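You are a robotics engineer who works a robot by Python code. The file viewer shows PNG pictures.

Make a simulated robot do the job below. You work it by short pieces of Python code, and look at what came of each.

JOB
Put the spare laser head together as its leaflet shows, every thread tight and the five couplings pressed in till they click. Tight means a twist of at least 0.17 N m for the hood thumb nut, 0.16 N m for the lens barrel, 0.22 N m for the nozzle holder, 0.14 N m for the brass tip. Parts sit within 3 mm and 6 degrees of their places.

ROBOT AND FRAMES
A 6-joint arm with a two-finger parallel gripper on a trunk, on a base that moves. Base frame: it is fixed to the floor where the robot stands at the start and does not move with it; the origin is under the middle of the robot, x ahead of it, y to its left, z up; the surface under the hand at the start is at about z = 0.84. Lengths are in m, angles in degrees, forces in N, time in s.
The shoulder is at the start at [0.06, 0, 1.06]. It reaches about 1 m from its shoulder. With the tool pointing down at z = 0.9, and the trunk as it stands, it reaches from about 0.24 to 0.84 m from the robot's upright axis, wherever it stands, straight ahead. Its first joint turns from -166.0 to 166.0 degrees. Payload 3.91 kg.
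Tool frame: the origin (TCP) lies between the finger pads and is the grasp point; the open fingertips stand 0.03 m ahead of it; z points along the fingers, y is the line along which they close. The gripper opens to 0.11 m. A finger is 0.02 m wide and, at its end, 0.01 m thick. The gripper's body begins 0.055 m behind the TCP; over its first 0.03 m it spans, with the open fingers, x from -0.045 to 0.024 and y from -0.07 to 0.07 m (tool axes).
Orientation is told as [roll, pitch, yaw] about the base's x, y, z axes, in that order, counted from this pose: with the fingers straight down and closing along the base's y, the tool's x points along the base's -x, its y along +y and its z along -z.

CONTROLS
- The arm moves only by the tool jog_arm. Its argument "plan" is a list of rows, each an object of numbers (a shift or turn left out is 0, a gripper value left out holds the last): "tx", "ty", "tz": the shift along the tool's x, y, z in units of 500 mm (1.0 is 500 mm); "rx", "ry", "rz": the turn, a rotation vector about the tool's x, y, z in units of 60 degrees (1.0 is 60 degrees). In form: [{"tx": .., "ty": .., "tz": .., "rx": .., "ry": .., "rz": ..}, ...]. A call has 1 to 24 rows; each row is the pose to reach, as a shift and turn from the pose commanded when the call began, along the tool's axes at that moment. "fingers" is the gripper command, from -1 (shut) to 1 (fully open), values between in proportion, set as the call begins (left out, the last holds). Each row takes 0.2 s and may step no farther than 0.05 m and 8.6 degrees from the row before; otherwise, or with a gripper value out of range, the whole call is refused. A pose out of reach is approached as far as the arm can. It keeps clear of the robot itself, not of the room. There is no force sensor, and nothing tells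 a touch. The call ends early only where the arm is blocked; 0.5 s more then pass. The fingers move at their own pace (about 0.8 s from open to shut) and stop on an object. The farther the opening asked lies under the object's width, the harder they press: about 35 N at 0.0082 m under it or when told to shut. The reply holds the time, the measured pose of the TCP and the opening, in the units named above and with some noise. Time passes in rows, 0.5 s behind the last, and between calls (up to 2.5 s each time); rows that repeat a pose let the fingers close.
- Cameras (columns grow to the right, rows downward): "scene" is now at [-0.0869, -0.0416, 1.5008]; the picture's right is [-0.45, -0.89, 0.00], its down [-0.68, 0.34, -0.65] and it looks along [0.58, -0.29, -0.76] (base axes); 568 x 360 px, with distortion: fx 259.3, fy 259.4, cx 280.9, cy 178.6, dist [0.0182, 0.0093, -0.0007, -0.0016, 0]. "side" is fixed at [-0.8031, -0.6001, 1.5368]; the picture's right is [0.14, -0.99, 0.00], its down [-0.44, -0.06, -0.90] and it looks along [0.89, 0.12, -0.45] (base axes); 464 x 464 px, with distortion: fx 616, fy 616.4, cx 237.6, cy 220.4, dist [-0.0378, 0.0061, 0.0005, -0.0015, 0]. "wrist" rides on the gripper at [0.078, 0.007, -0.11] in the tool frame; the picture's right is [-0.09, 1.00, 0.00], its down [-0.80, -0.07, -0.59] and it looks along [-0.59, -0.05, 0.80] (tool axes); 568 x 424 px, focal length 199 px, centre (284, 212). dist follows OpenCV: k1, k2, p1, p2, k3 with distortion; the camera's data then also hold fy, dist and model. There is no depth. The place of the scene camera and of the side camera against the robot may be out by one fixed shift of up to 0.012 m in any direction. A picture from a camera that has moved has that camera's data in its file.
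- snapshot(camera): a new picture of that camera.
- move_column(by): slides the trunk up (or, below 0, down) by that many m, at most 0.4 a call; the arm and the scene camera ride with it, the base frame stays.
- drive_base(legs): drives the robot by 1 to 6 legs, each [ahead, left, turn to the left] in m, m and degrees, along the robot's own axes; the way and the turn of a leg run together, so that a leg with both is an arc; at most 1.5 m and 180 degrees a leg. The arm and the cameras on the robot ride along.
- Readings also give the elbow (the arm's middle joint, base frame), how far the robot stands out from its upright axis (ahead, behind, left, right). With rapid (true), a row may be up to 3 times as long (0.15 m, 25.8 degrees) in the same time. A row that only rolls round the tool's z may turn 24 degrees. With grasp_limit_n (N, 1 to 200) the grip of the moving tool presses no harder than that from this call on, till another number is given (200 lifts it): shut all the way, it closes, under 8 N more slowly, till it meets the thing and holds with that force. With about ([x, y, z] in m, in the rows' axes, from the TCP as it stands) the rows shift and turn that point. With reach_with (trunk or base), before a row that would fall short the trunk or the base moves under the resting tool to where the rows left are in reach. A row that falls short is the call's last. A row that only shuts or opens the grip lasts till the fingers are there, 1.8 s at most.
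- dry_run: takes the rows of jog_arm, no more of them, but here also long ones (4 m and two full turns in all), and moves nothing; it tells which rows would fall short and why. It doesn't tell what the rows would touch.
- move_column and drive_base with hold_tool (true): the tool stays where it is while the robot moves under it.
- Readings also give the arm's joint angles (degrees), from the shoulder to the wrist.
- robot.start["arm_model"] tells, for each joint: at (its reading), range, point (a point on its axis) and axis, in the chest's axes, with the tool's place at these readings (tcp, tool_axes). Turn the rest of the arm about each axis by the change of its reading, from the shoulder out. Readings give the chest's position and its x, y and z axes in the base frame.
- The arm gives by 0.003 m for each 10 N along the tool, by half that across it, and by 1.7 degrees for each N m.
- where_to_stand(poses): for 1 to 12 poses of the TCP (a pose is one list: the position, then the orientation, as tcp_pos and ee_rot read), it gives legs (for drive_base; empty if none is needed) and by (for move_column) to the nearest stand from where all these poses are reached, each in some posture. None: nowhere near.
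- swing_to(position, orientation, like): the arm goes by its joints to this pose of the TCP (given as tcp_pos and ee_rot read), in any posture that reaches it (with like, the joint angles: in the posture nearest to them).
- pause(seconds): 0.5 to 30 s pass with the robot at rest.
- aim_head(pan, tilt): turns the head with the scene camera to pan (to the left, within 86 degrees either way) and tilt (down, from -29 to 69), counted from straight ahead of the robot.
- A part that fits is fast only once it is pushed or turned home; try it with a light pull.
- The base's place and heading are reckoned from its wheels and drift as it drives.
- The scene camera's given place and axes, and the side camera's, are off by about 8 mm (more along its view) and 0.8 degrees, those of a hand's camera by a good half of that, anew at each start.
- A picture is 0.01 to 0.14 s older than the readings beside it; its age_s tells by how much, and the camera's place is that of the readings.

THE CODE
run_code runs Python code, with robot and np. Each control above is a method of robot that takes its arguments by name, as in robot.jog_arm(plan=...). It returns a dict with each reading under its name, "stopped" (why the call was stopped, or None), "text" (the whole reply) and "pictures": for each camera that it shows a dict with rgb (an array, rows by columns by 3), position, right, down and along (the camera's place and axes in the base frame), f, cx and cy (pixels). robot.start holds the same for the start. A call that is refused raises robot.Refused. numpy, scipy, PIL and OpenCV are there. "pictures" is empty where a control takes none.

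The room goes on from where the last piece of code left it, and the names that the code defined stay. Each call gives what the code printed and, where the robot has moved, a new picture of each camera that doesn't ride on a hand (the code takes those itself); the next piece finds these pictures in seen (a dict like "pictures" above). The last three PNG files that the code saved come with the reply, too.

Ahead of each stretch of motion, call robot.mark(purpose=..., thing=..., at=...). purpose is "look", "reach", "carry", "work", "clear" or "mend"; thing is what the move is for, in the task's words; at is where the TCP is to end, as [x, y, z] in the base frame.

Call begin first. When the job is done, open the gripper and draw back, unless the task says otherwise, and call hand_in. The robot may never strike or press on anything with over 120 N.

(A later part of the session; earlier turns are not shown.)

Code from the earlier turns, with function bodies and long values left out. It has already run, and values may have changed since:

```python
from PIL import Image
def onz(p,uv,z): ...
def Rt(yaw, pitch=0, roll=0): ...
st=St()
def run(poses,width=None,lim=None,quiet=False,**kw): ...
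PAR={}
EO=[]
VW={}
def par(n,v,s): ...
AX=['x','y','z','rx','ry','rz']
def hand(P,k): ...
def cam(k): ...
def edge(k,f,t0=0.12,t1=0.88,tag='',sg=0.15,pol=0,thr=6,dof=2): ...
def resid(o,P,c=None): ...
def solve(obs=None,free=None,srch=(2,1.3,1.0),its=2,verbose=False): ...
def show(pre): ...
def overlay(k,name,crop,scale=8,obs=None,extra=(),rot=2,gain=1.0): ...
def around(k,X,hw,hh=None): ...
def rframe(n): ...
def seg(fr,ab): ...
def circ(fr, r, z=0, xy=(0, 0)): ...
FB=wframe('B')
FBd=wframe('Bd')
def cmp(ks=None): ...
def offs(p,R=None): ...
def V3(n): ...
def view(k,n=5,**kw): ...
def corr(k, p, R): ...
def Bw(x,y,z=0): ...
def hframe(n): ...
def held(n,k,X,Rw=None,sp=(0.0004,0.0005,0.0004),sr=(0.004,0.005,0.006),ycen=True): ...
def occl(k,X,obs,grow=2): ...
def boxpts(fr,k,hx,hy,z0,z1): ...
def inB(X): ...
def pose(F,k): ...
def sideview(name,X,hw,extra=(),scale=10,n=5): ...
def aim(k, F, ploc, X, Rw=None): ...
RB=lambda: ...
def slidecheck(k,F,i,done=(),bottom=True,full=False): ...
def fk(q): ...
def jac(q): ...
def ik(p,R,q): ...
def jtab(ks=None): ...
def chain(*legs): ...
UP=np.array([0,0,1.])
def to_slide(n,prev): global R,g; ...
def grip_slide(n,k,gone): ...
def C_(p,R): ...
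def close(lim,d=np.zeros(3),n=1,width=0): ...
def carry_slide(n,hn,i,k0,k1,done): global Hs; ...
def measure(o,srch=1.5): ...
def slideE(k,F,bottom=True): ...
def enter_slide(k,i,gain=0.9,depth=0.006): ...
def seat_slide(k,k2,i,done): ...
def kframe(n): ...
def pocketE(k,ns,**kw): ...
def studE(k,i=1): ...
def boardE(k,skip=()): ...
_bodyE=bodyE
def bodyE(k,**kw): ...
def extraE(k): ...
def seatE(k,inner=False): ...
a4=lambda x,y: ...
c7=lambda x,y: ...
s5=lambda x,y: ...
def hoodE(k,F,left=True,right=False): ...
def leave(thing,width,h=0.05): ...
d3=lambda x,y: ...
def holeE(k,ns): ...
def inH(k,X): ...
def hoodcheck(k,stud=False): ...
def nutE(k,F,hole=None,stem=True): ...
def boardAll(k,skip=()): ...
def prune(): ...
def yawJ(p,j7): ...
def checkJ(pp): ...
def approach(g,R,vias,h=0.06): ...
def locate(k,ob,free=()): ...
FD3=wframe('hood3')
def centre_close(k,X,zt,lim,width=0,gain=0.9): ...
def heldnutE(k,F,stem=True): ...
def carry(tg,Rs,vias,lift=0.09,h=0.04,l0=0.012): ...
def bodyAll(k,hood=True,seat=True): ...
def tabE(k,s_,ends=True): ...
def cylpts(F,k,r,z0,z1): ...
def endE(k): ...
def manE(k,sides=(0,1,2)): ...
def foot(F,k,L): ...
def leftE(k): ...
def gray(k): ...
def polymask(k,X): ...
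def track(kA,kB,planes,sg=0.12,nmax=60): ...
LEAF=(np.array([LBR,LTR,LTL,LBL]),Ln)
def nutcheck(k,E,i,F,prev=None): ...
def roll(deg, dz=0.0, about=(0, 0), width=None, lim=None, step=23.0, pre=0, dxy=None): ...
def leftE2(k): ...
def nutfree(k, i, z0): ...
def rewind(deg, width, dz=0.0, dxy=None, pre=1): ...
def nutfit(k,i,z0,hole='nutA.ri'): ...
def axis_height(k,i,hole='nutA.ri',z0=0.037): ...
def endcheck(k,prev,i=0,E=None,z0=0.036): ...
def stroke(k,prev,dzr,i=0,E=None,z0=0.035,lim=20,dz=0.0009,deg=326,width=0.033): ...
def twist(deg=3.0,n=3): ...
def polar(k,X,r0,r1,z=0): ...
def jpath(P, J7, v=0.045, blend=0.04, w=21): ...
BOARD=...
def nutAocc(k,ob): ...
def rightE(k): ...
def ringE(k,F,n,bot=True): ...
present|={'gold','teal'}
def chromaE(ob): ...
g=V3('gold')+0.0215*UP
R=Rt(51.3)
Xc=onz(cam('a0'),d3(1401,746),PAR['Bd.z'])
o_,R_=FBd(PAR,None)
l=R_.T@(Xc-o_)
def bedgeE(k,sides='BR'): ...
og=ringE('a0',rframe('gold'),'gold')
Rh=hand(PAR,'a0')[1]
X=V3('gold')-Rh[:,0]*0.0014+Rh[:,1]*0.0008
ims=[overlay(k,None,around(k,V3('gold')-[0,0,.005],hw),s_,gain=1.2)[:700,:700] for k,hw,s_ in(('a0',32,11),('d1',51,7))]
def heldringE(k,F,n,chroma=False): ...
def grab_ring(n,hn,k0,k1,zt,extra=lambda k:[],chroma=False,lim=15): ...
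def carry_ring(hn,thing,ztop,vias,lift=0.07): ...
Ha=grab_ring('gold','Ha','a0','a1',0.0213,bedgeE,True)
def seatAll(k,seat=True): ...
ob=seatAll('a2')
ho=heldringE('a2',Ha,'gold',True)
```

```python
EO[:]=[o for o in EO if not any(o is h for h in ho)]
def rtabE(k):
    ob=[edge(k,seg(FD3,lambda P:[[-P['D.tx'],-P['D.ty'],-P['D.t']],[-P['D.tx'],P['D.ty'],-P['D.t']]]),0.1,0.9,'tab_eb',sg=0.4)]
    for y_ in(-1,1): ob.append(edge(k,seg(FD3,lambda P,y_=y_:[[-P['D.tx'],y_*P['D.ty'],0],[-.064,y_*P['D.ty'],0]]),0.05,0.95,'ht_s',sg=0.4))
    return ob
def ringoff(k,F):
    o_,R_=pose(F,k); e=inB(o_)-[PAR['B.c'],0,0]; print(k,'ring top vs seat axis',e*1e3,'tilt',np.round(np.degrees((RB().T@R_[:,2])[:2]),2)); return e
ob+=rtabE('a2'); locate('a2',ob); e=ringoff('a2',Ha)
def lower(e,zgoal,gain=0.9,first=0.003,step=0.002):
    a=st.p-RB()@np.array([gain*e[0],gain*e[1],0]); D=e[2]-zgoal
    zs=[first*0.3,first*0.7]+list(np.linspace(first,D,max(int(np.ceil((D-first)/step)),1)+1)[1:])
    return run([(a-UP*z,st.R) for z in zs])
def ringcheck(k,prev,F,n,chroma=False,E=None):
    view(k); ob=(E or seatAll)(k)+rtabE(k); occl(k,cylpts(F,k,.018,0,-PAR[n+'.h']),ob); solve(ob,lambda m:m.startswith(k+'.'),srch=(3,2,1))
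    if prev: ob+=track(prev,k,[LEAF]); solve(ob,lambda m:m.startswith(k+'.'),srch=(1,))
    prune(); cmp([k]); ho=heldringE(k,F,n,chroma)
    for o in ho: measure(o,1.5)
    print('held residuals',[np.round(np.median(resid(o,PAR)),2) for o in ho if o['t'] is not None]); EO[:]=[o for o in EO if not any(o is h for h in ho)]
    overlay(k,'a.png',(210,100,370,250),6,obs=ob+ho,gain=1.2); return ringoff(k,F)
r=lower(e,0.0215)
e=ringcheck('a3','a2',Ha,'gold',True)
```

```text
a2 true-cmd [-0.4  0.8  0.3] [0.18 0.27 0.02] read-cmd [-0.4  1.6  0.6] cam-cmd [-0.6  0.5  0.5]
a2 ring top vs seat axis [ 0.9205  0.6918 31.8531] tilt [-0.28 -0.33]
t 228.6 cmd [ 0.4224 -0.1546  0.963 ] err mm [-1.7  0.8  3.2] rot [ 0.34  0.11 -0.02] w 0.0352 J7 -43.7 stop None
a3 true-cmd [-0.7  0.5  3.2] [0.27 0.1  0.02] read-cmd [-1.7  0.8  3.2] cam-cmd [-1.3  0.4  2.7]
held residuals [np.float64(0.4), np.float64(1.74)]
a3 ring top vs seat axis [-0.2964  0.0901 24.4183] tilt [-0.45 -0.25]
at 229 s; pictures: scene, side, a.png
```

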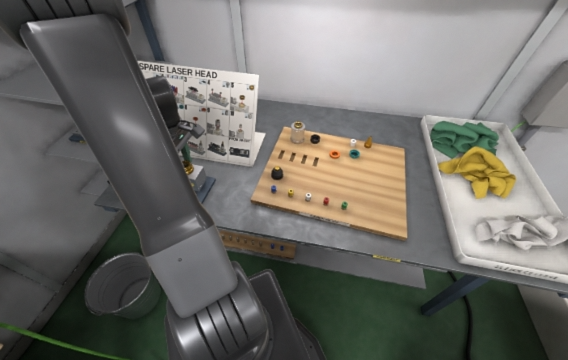

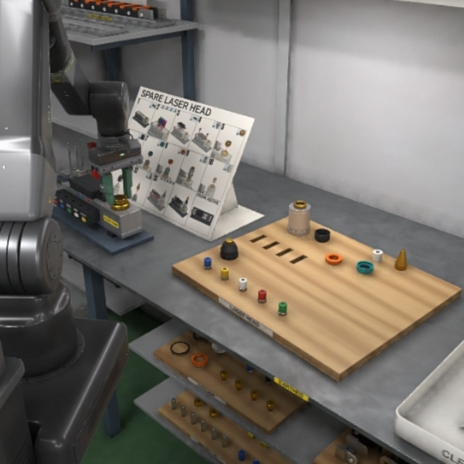

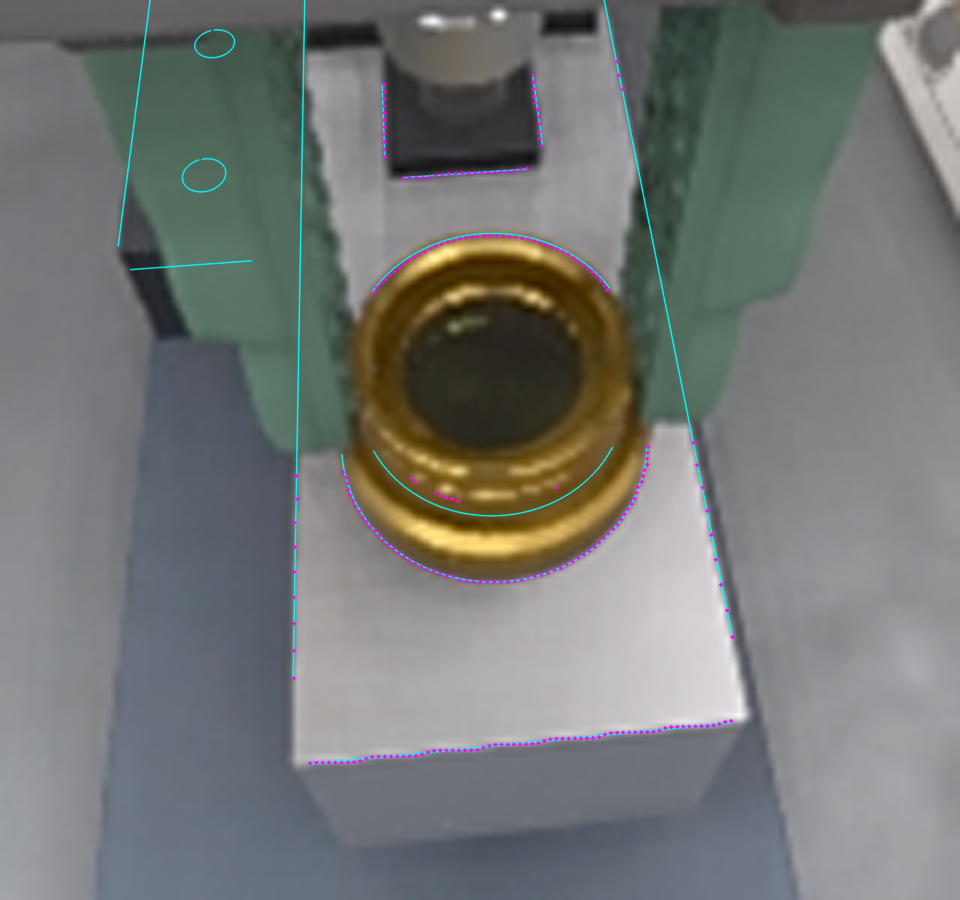

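```python
VW['a3']['contact']=True
def release(thing,width,relief=0.002,h=0.035):
    robot.mark(purpose='clear',thing=thing,at=(st.p+h*UP).tolist()); p0=st.p.copy()
    return run([(p0+relief*UP,st.R)]*2+[(p0+(relief+0.003)*UP,st.R),(p0+0.5*h*UP,st.R),(p0+h*UP,st.R)],width=width)
def stackcheck(k,n,z0,chroma=False):
    view(k); ob=seatAll(k)+rtabE(k); X=Bw('B.c',0,z0)
    occl(k,[X+[.0185*np.cos(a),.0185*np.sin(a),z] for a in np.arange(0,6.3,.4) for z in(0,0.012-z0)],ob); locate(k,ob)
    m='T'+k
    for a,v,sg in zip('xyz',X,(.0003,.0003,.003)): par(m+'.'+a,v,sg)
    ho=ringE(k,rframe(m),n,bot=(n!='gold'))
    if chroma: chromaE(ho)
    solve(ho,lambda q:q.startswith(m+'.'),srch=(3,2,1)); print(n,'free on the stack',(inB(V3(m))-[PAR['B.c'],0,0])*1e3); EO[:]=[o for o in EO if not any(o is h for h in ho)]
    overlay(k,'c.png',(210,80,370,230),6,obs=ob+ho,gain=1.2); return inB(V3(m))[2]
def goto_ring(n,thing,zt,vias,k):
    global g,R
    g=V3(n)+zt*UP; R=Rt(51.3)
    robot.mark(purpose='reach',thing=thing,at=g.tolist())
    run(checkJ(approach(g,R,[(np.array(v),R) for v in vias])))
    view(k); ob=boardAll(k)+bedgeE(k,'B'); locate(k,ob)
    print(inH(k,V3(n))*1e3); overlay(k,'a.png',(0,0,568,270),3)
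release('gold lens ring',0.052); zg=stackcheck('a4','gold',0.0244)
sideview('b.png',Bw('B.c',0,0.015),22,[circ(FB,'gold.ro',0.0244,('B.c',0)),circ(FB,'B.ro',0,('B.c',0))],scale=16);
```

```text
t 229.9 cmd [ 0.4224 -0.1546  0.998 ] err mm [-2.  -0.8  0.8] rot [ 0.27  0.17 -0.02] w 0.0524 J7 -43.7 stop None
a4 true-cmd [-1.6  0.   1.2] [0.26 0.13 0.01] read-cmd [-2.  -0.8  0.8] cam-cmd [-1.9  0.3  0.8]
gold free on the stack [-0.064  -0.0048 22.1464]
at 230 s; pictures: scene, side, c.png, b.png
```

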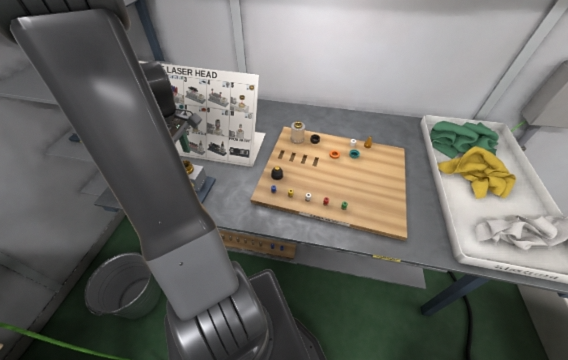

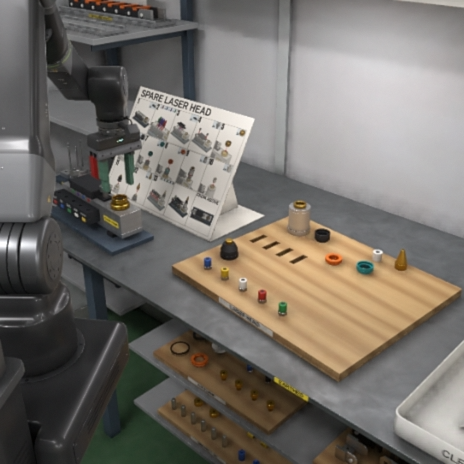

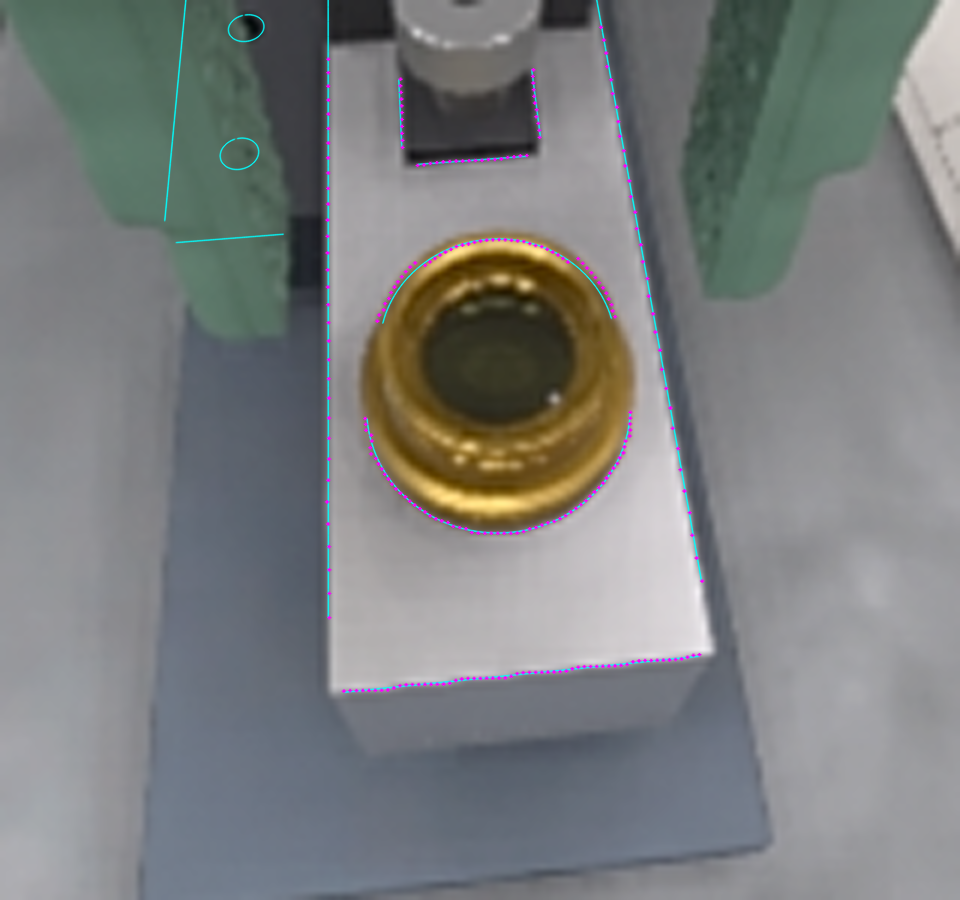

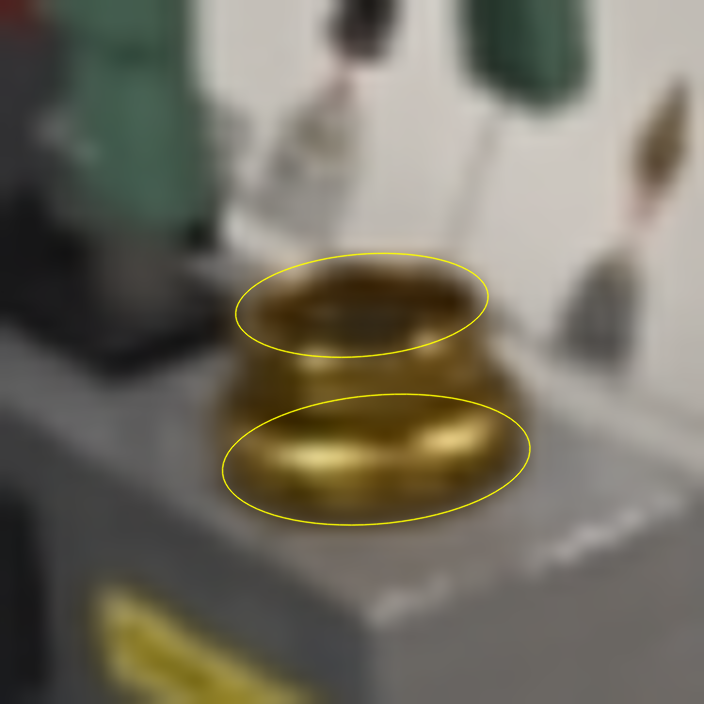

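```python
goto_ring('black','black spacer ring',0.0195,[[0.36,-0.37,1.0]],'k0')
```

```text
rows 15 J7 -89.0 -46.0 J3 min 48.0
t 234.0 cmd [ 0.4437 -0.6197  0.8989] err mm [-0.2  1.   3.4] rot [-0.08  0.06  0.  ] w 0.0524 J7 -88.9 stop None
k0 true-cmd [-0.7  1.2  2.7] [-0.09  0.09 -0.01] read-cmd [-0.2  1.   3.4] cam-cmd [-0.6  1.5  3. ]
[ 1.0186 -1.0877 21.8186]
at 234 s; pictures: scene, side, a.png
```

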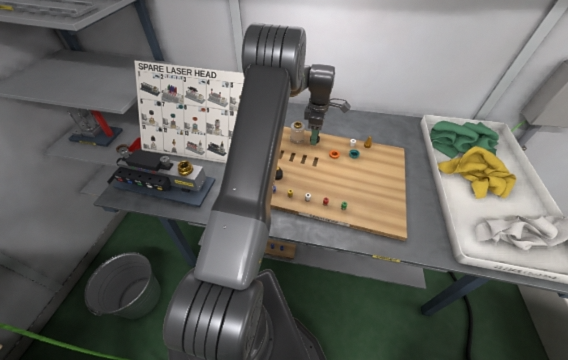

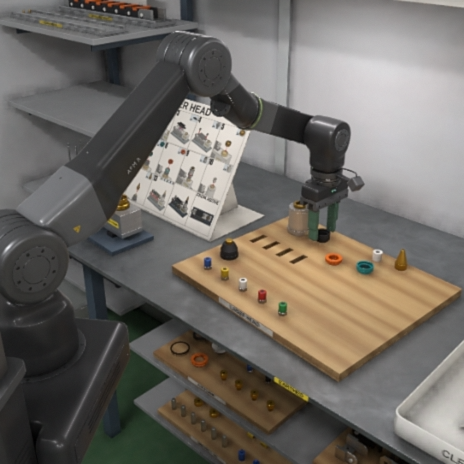

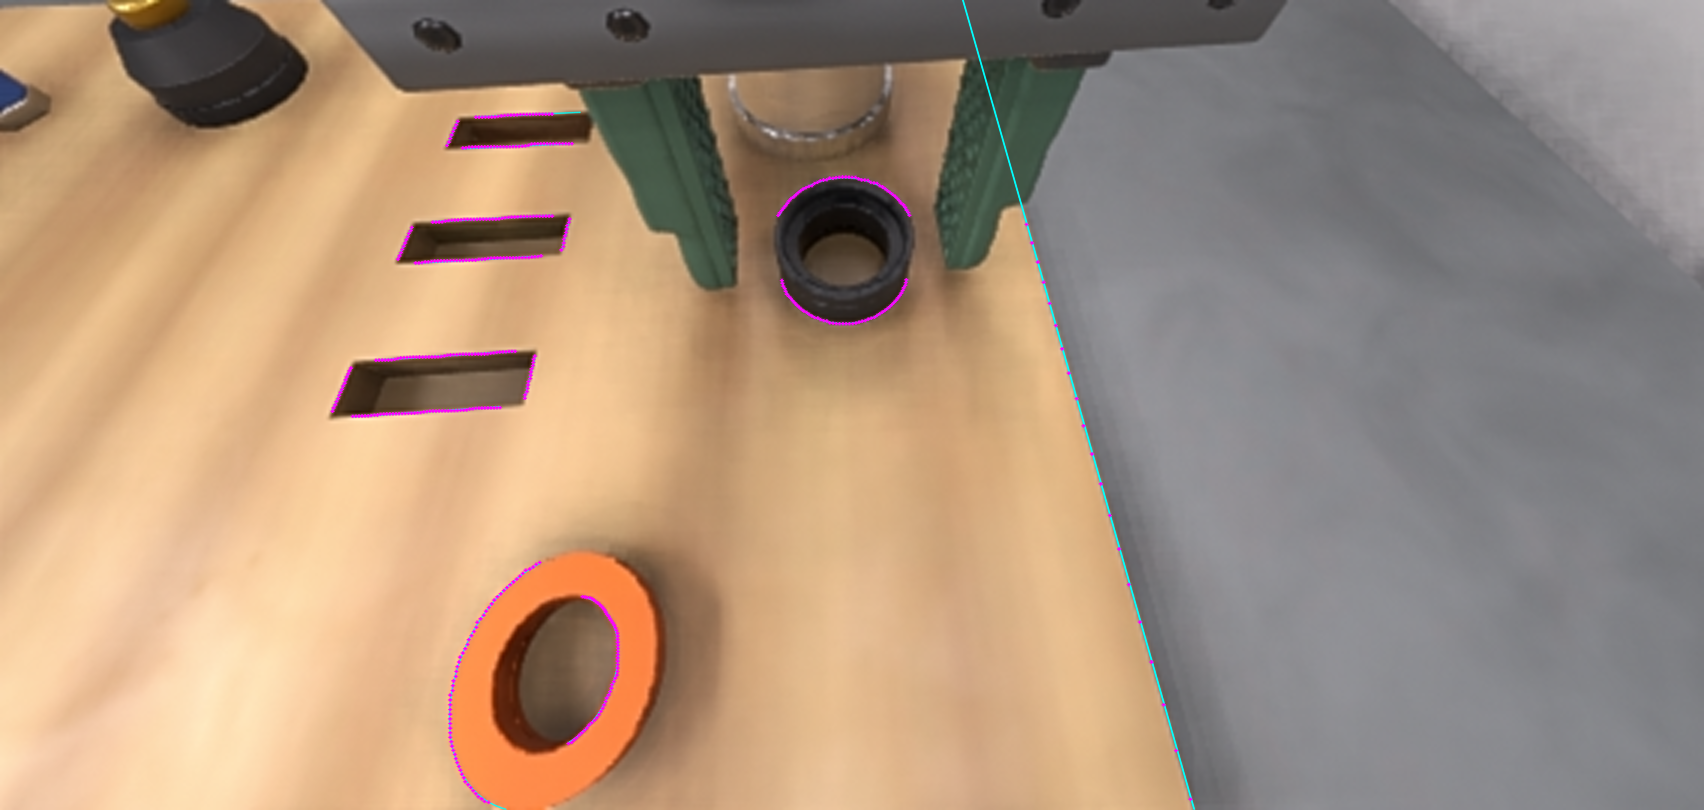

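```python
Hk=grab_ring('black','Hk','k0','k1',0.0198,lambda k:bedgeE(k,'B'))
carry_ring('Hk','black spacer ring',0.040,[[0.36,-0.38,1.02]],lift=0.10)
e=ringcheck('k2',None,Hk,'black')
```

```text
t 235.3 cmd [ 0.4439 -0.621   0.8969] err mm [-0.9 -0.2  1.7] rot [ 0.02 -0.14 -0.  ] w 0.0355 J7 -89.1 stop None
k1 true-cmd [-0.5  0.5  2.3] [-0.07 -0.05  0.  ] read-cmd [-0.9 -0.2  1.7] cam-cmd [0.1 0.8 1.9]
Hk.x=-0.30(0.00) Hk.y=0.00(0.00) Hk.z=19.38(0.00) Hk.rx=0.00(0.00) Hk.ry=-0.02(0.00) Hk.rz=0.00(0.00)
Hk.x=-0.41(0.20) Hk.y=0.03(0.15) Hk.z=19.34(0.26) Hk.rx=-0.00(0.23) Hk.ry=-0.03(0.28) Hk.rz=-0.00(0.34)
rows 17 J7 -89.0 -43.0 J3 min 47.0
t 239.9 cmd [ 0.4214 -0.1549  0.9888] err mm [-0.4 -0.7 -0.7] rot [ 0.14  0.02 -0.02] w 0.0352 J7 -43.6 stop None
k2 true-cmd [ 0.4  0.2 -0.5] [0.1  0.1  0.02] read-cmd [-0.4 -0.7 -0.7] cam-cmd [ 2.3  1.3 -0.4]
held residuals [np.float64(0.19), np.float64(-0.35)]
k2 ring top vs seat axis [ 0.9071 -0.3443 48.0561] tilt [-0.04 -0.14]
at 240 s; pictures: scene, side, b.png, a.png
```

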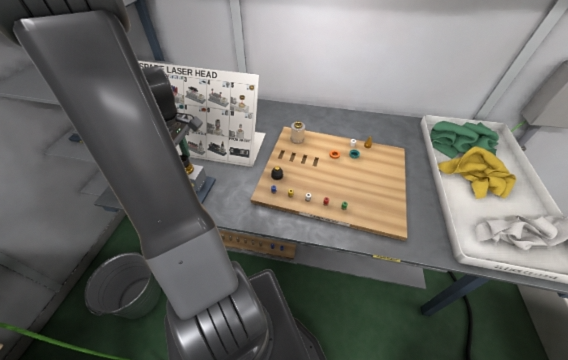

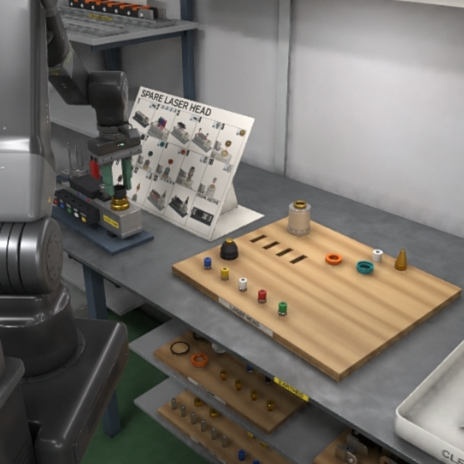

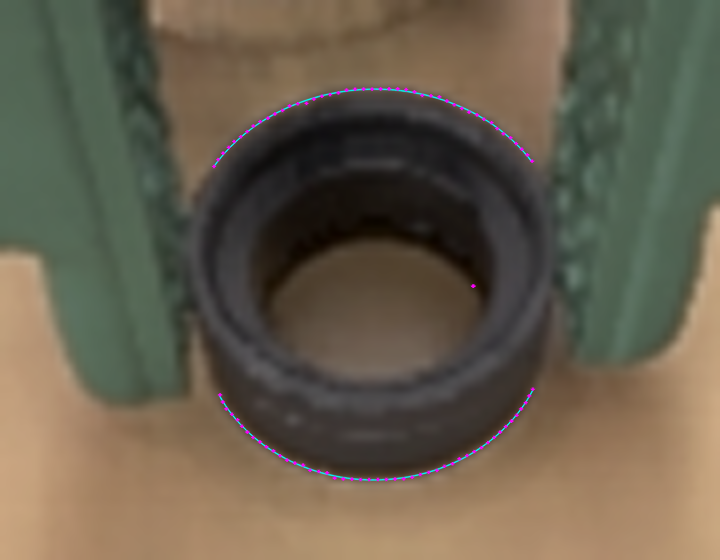

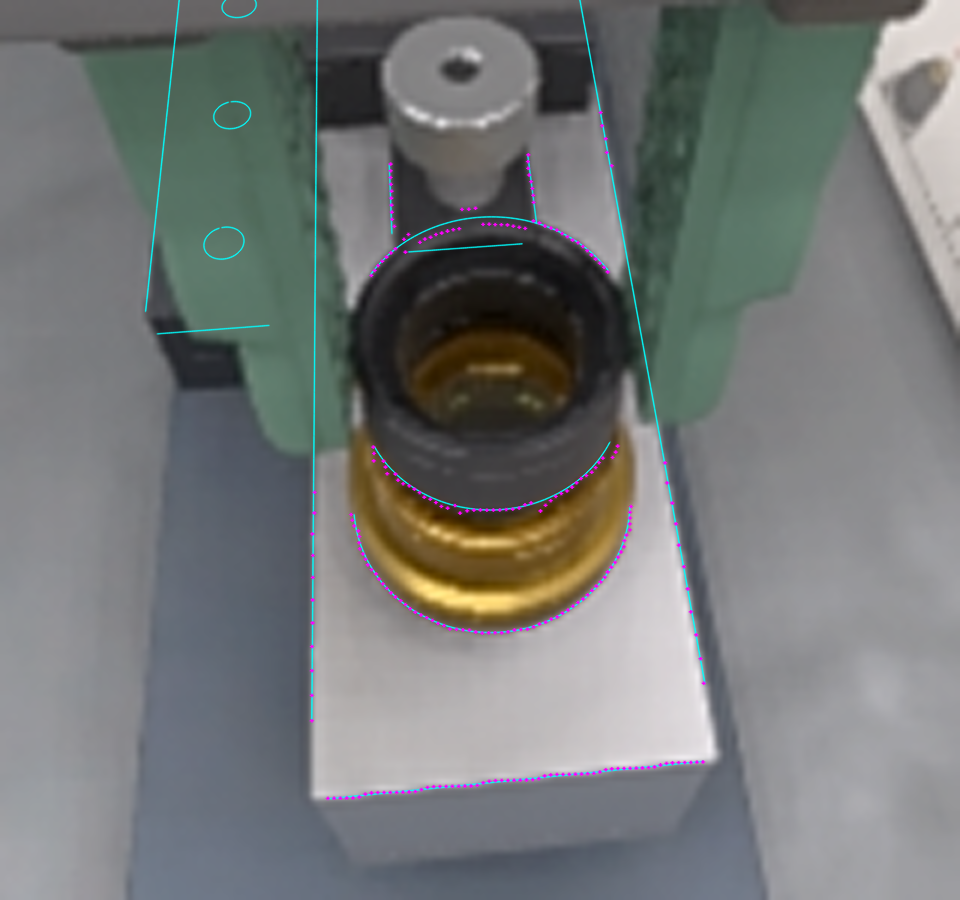

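```python
r=lower(e,0.0385,first=0.0025)
e=ringcheck('k3','k2',Hk,'black'); VW['k3']['contact']=True
```

```text
t 241.3 cmd [ 0.4206 -0.1553  0.9793] err mm [ 0.2 -0.5  2.3] rot [ 0.14  0.02 -0.02] w 0.0352 J7 -43.7 stop None
k3 true-cmd [-0.5  0.3  1.5] [0.11 0.12 0.03] read-cmd [ 0.2 -0.5  2.3] cam-cmd [-0.7  0.8  1.4]
held residuals [np.float64(0.01), np.float64(0.04)]
k3 ring top vs seat axis [-0.3579  0.7582 40.5155] tilt [-0.04 -0.17]
at 241 s; pictures: scene, side, a.png
```

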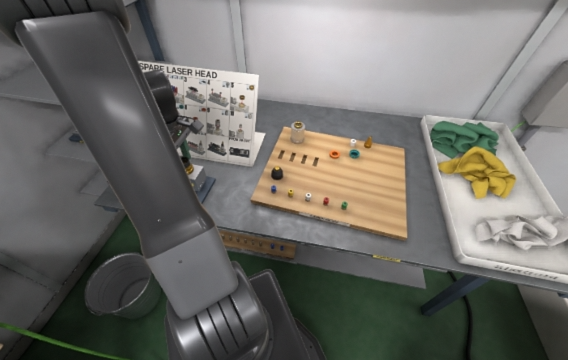

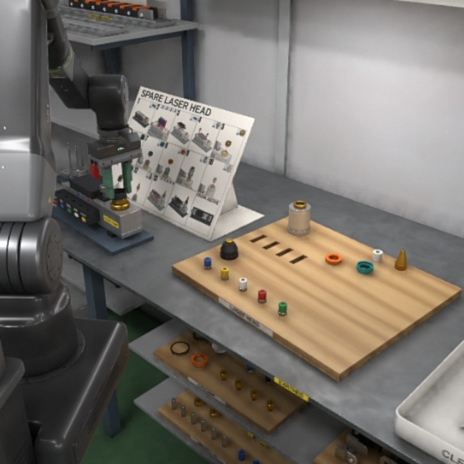

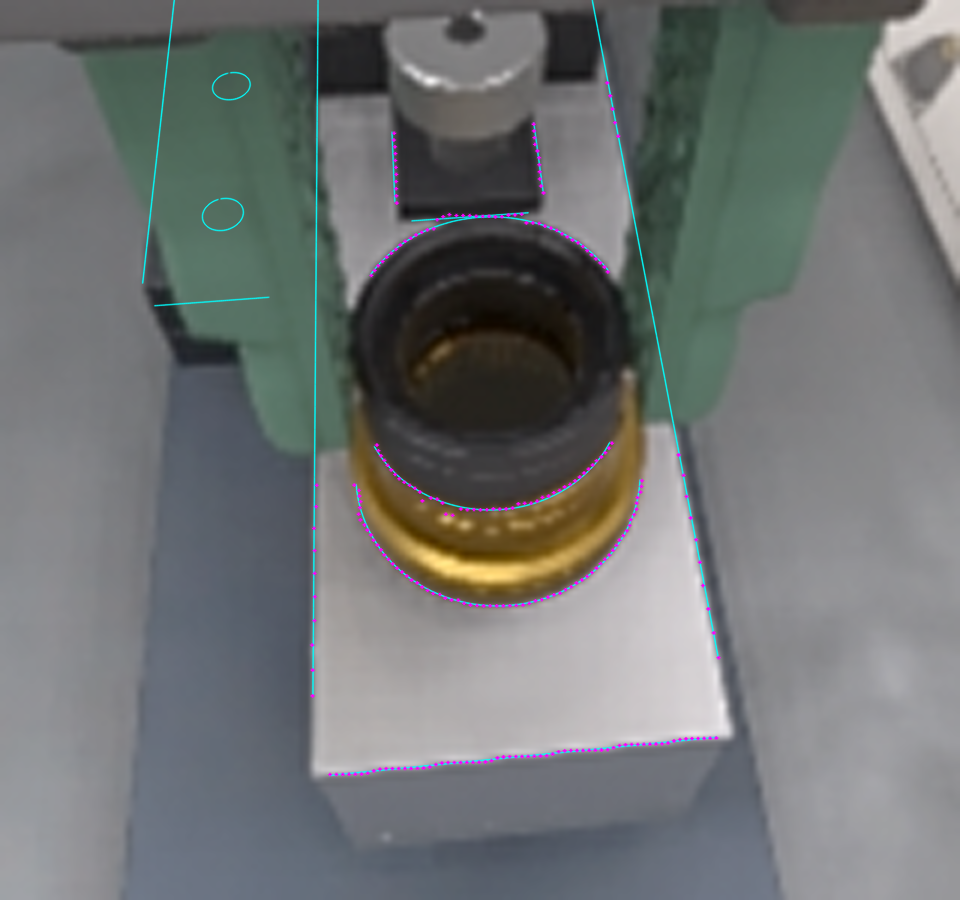

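```python
def release(thing,width,relief=0.002,h=0.035,d=(0,0)):
    robot.mark(purpose='clear',thing=thing,at=(st.p+h*UP).tolist()); p0=st.p+RB()@np.array([d[0],d[1],0])
    return run([(p0+relief*UP,st.R)]*2+[(p0+(relief+0.003)*UP,st.R),(p0+0.5*h*UP,st.R),(p0+h*UP,st.R)],width=width)
release('black spacer ring',0.052,0.0012,d=(0.0002,-0.0005)); zk=stackcheck('k4','black',0.0400)
goto_ring('teal','teal lens ring',0.0225,[[0.35,-0.40,1.0]],'t0')
```

```text
t 242.8 cmd [ 0.4212 -0.1555  1.0143] err mm [0.  0.9 2. ] rot [0.05 0.22 0.08] w 0.0524 J7 -43.6 stop None
k4 true-cmd [0.6 0.8 1.4] [0.04 0.23 0.05] read-cmd [0.  0.9 2. ] cam-cmd [0.4 0.1 0.9]
black free on the stack [ 0.1861  0.2377 40.855 ]
rows 17 J7 -102.0 -46.0 J3 min 51.0
t 247.3 cmd [ 0.3197 -0.711   0.8956] err mm [ 1.9 -0.7  2.7] rot [0.05 0.22 0.1 ] w 0.0524 J7 -101.8 stop None
t0 true-cmd [1.  0.2 1.5] [0.06 0.17 0.07] read-cmd [ 1.9 -0.7  2.7] cam-cmd [1.6 0.5 2.4]
[ 1.3063  0.8415 23.5899]
at 247 s; pictures: scene, side, c.png, a.png
```

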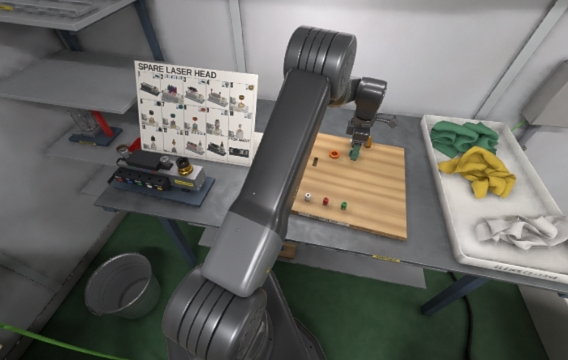

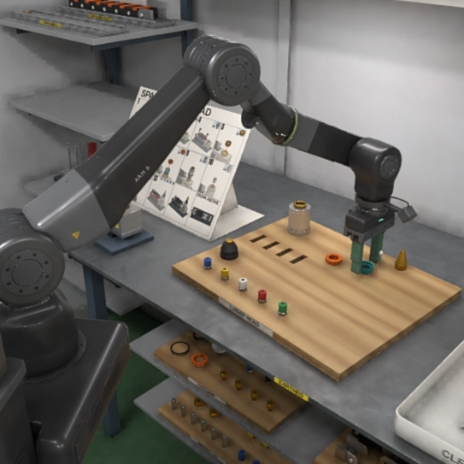

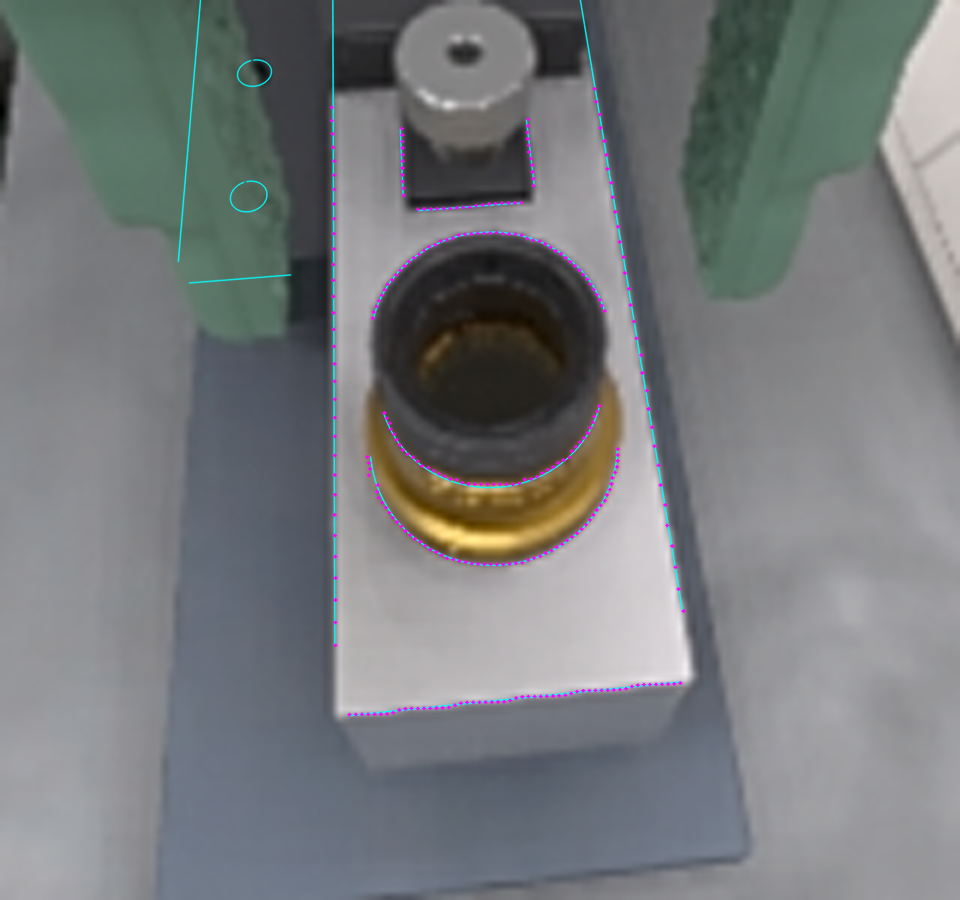

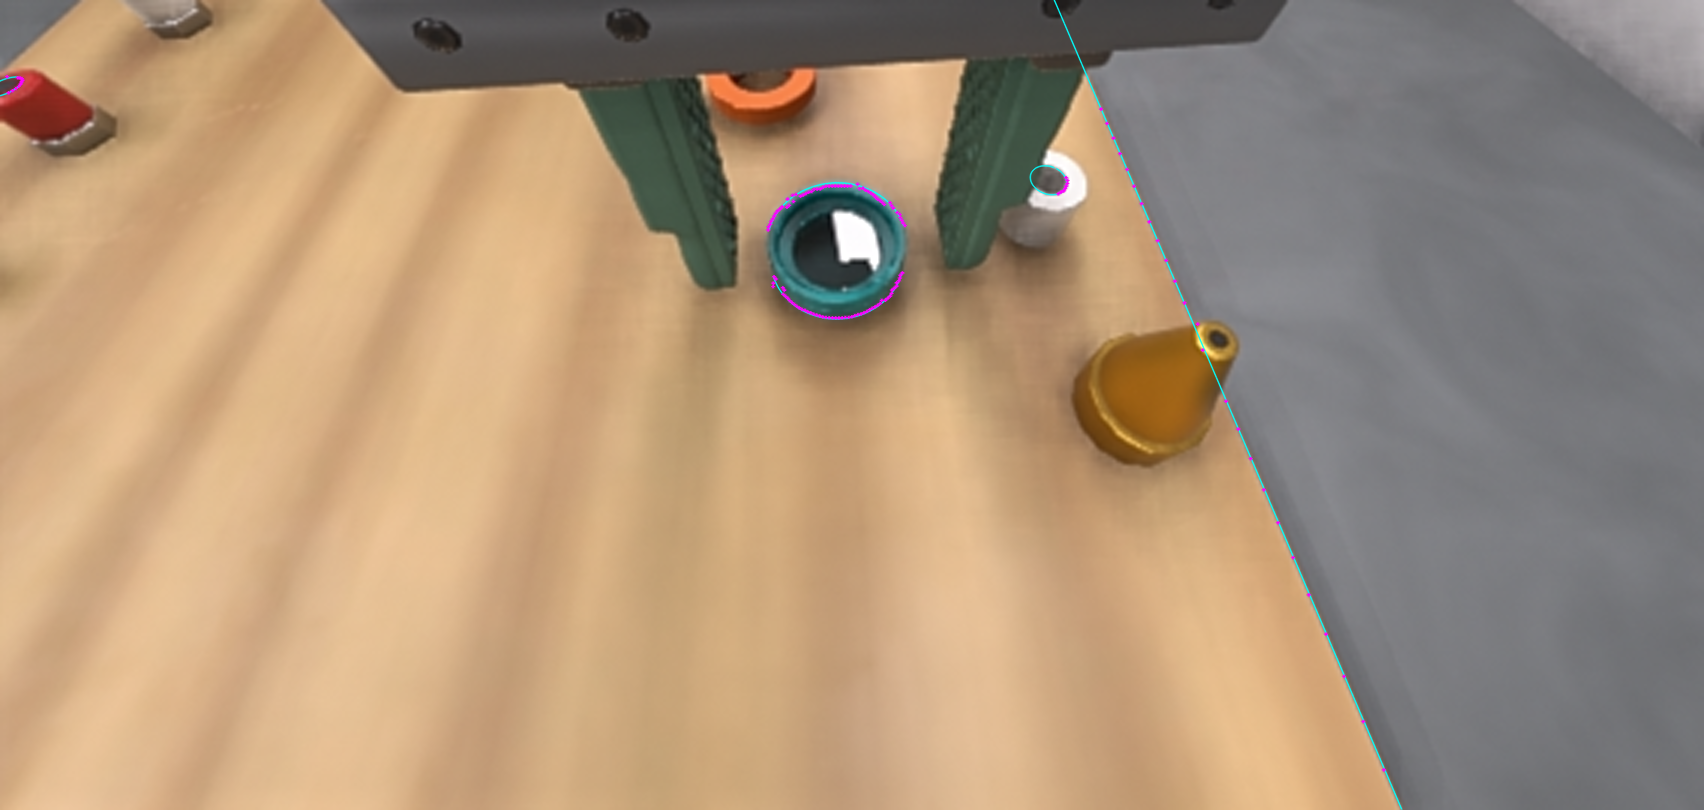

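```python
print(st.p)
pic=robot.snapshot(camera='wrist')
from PIL import Image
im=Image.fromarray(pic['pictures']['wrist']['rgb'][::-1,::-1]).resize((1136,848),Image.BICUBIC); im.save('w.png')
```

```text
[ 0.3197 -0.711   0.8956]
at 247 s; pictures: w.png
```

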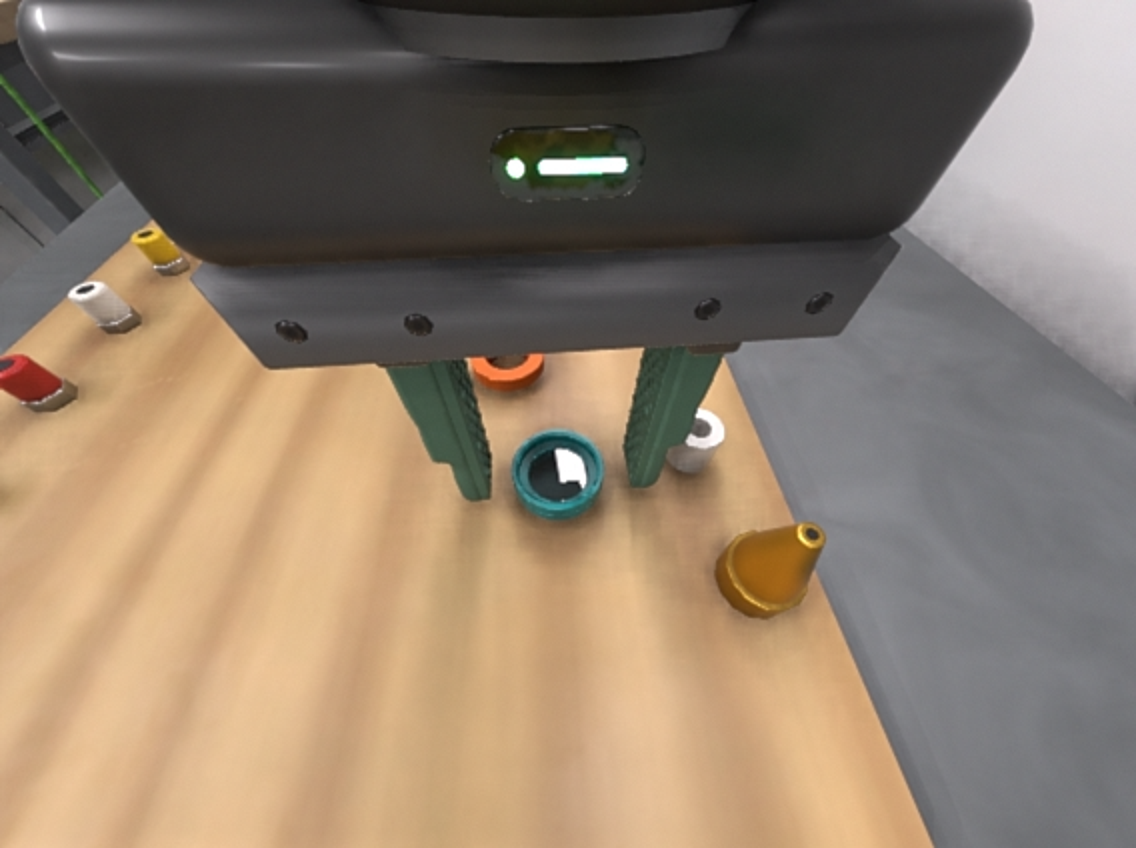

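```python
names='Rt path chain run C_ approach carry jpath yawJ checkJ close leave roll rewind twist stroke endcheck axis_height view locate solve par obj rframe wframe hframe held edge circ sil seg point occl cylpts boxpts boardAll ringE heldringE seatAll ringoff inH pose foot hand cam onz tri V3 show cmp overlay d3 around sideview avg measure resid prune chromaE seatE manE holeE Bw inB RB'.split()
names='Rt path chain run C_ approach carry jpath yawJ checkJ close leave roll rewind twist stroke endcheck axis_height view locate solve par obj rframe wframe hframe'.split()
robot.mark(purpose='reach',thing='teal lens ring',at=st.p.tolist())
Ht=grab_ring('teal','Ht','t0','t1',0.0225,lambda k:bedgeE(k,'B'))
```

```text
t 248.4 cmd [ 0.3183 -0.7114  0.8945] err mm [0.2 0.2 2.2] rot [ 0.09 -0.2   0.1 ] w 0.0362 J7 -102.1 stop None
t1 true-cmd [-0.3 -0.1  0.8] [0.18 0.05 0.06] read-cmd [0.2 0.2 2.2] cam-cmd [-0.1  0.7  0.4]
Ht.x=-0.84(0.00) Ht.y=0.00(0.00) Ht.z=21.84(0.00) Ht.rx=0.00(0.00) Ht.ry=0.11(0.00) Ht.rz=0.00(0.00)
Ht.x=-0.93(0.20) Ht.y=0.08(0.17) Ht.z=21.80(0.27) Ht.rx=-0.00(0.23) Ht.ry=0.09(0.28) Ht.rz=0.00(0.34)
at 249 s; pictures: scene, side, b.png
```

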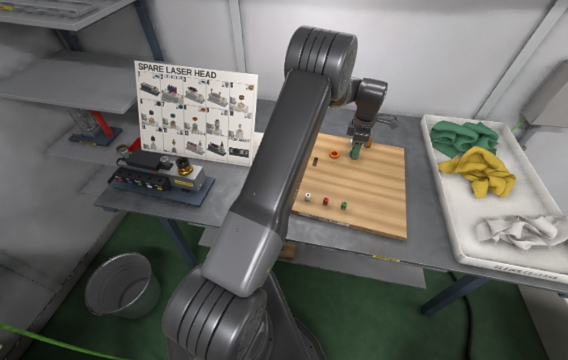

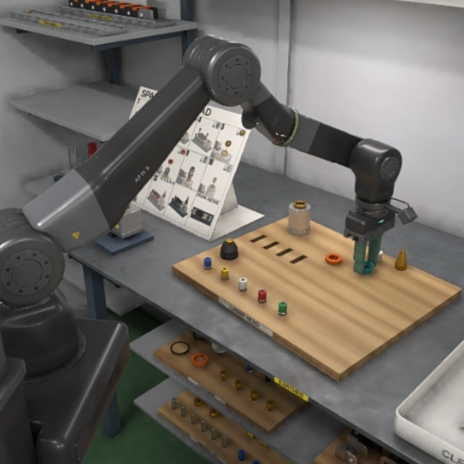

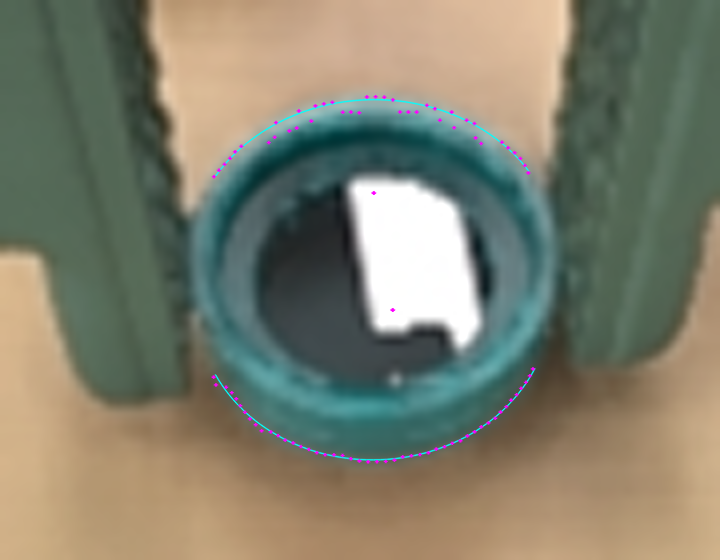

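```python
EO[:]=[o for o in EO if not (o['k']=='t1' and o['tag'].startswith('teal_'))]
ho=heldringE('t1',Ht,'teal',True); solve(ho,lambda m:m.startswith('Ht.'),srch=(1.5,1)); show('Ht'); show('teal')
overlay('t1','b.png',(245,155,335,225),8,gain=1.2)
carry_ring('Ht','teal lens ring',0.0498,[[0.35,-0.40,1.03]])
e=ringcheck('t2',None,Ht,'teal',chroma=True)
```

```text
Ht.x=-0.95(0.20) Ht.y=0.09(0.16) Ht.z=21.81(0.27) Ht.rx=-0.00(0.23) Ht.ry=0.08(0.28) Ht.rz=0.00(0.34)
teal.x=319.16(0.24) teal.y=-711.25(0.25) teal.z=873.48(0.34) teal.ro=17.87(0.14) teal.h=9.16(0.49)
rows 19 J7 -102.0 -44.0 J3 min 51.0
t 253.3 cmd [ 0.4211 -0.1553  1.0011] err mm [ 0.5 -1.7  0.8] rot [0.2  0.09 0.08] w 0.0351 J7 -43.9 stop None
t2 true-cmd [-0.6 -1.2  1. ] [0.18 0.11 0.09] read-cmd [ 0.5 -1.7  0.8] cam-cmd [-1.7 -1.2  1. ]
held residuals [np.float64(-0.04), np.float64(-0.64)]
t2 ring top vs seat axis [-0.7432 -0.4015 59.4021] tilt [ 0.01 -0.2 ]
at 253 s; pictures: scene, side, b.png, a.png
```

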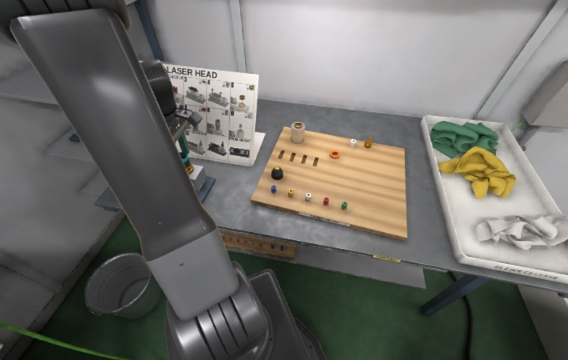

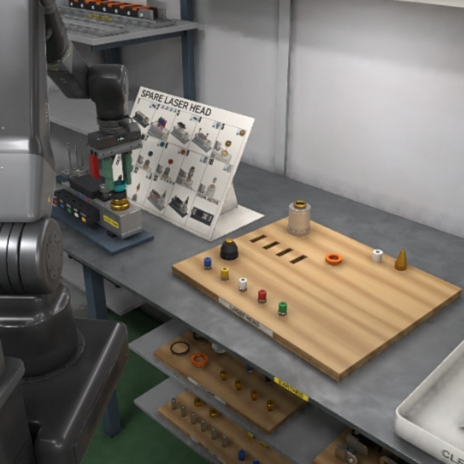

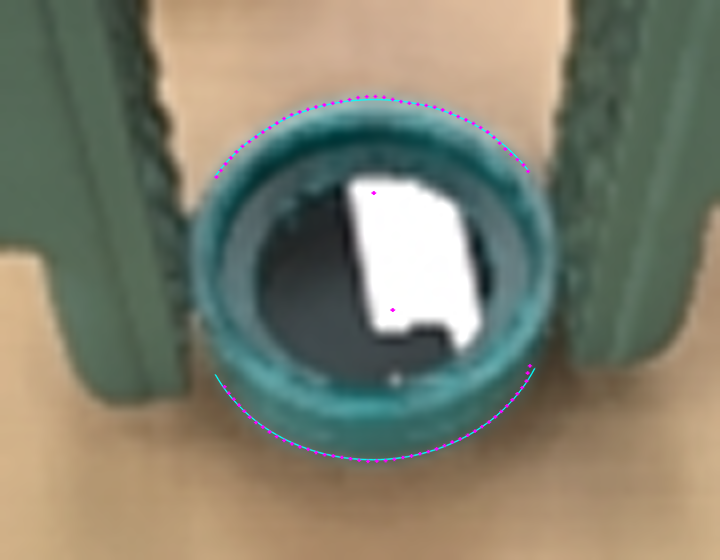

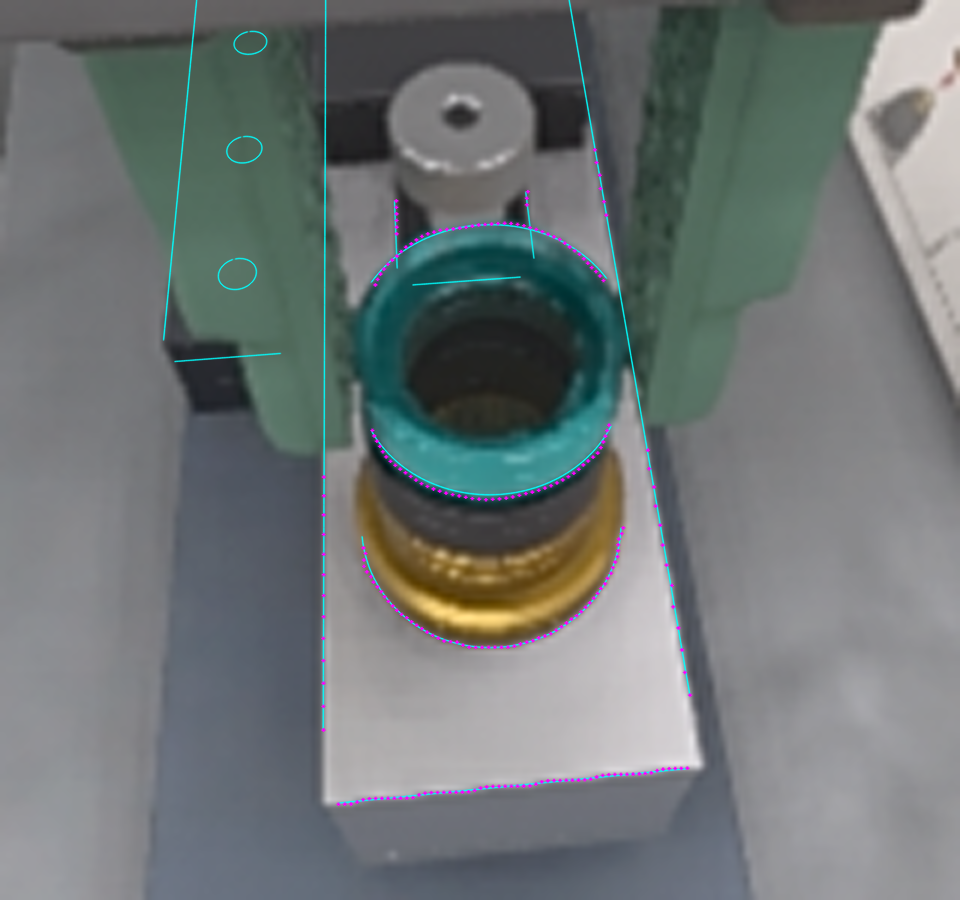

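```python
robot.mark(purpose='carry',thing='teal lens ring',at=(st.p-0.011*UP).tolist())
lower(e,0.0483)
e=ringcheck('t3','t2',Ht,'teal',chroma=True)
```

```text
t 254.8 cmd [ 0.4212 -0.1546  0.99  ] err mm [-0.4 -0.   3.7] rot [ 0.08 -0.06 -0.02] w 0.0351 J7 -43.5 stop None
t3 true-cmd [-0.8  0.1  3.1] [ 0.09 -0.03  0.07] read-cmd [-0.4 -0.   3.7] cam-cmd [-1.   0.   2.4]
held residuals [np.float64(-0.18), np.float64(-0.41)]
t3 ring top vs seat axis [ 0.8475  0.8538 50.4456] tilt [-0.   -0.03]
at 255 s; pictures: scene, side, a.png
```

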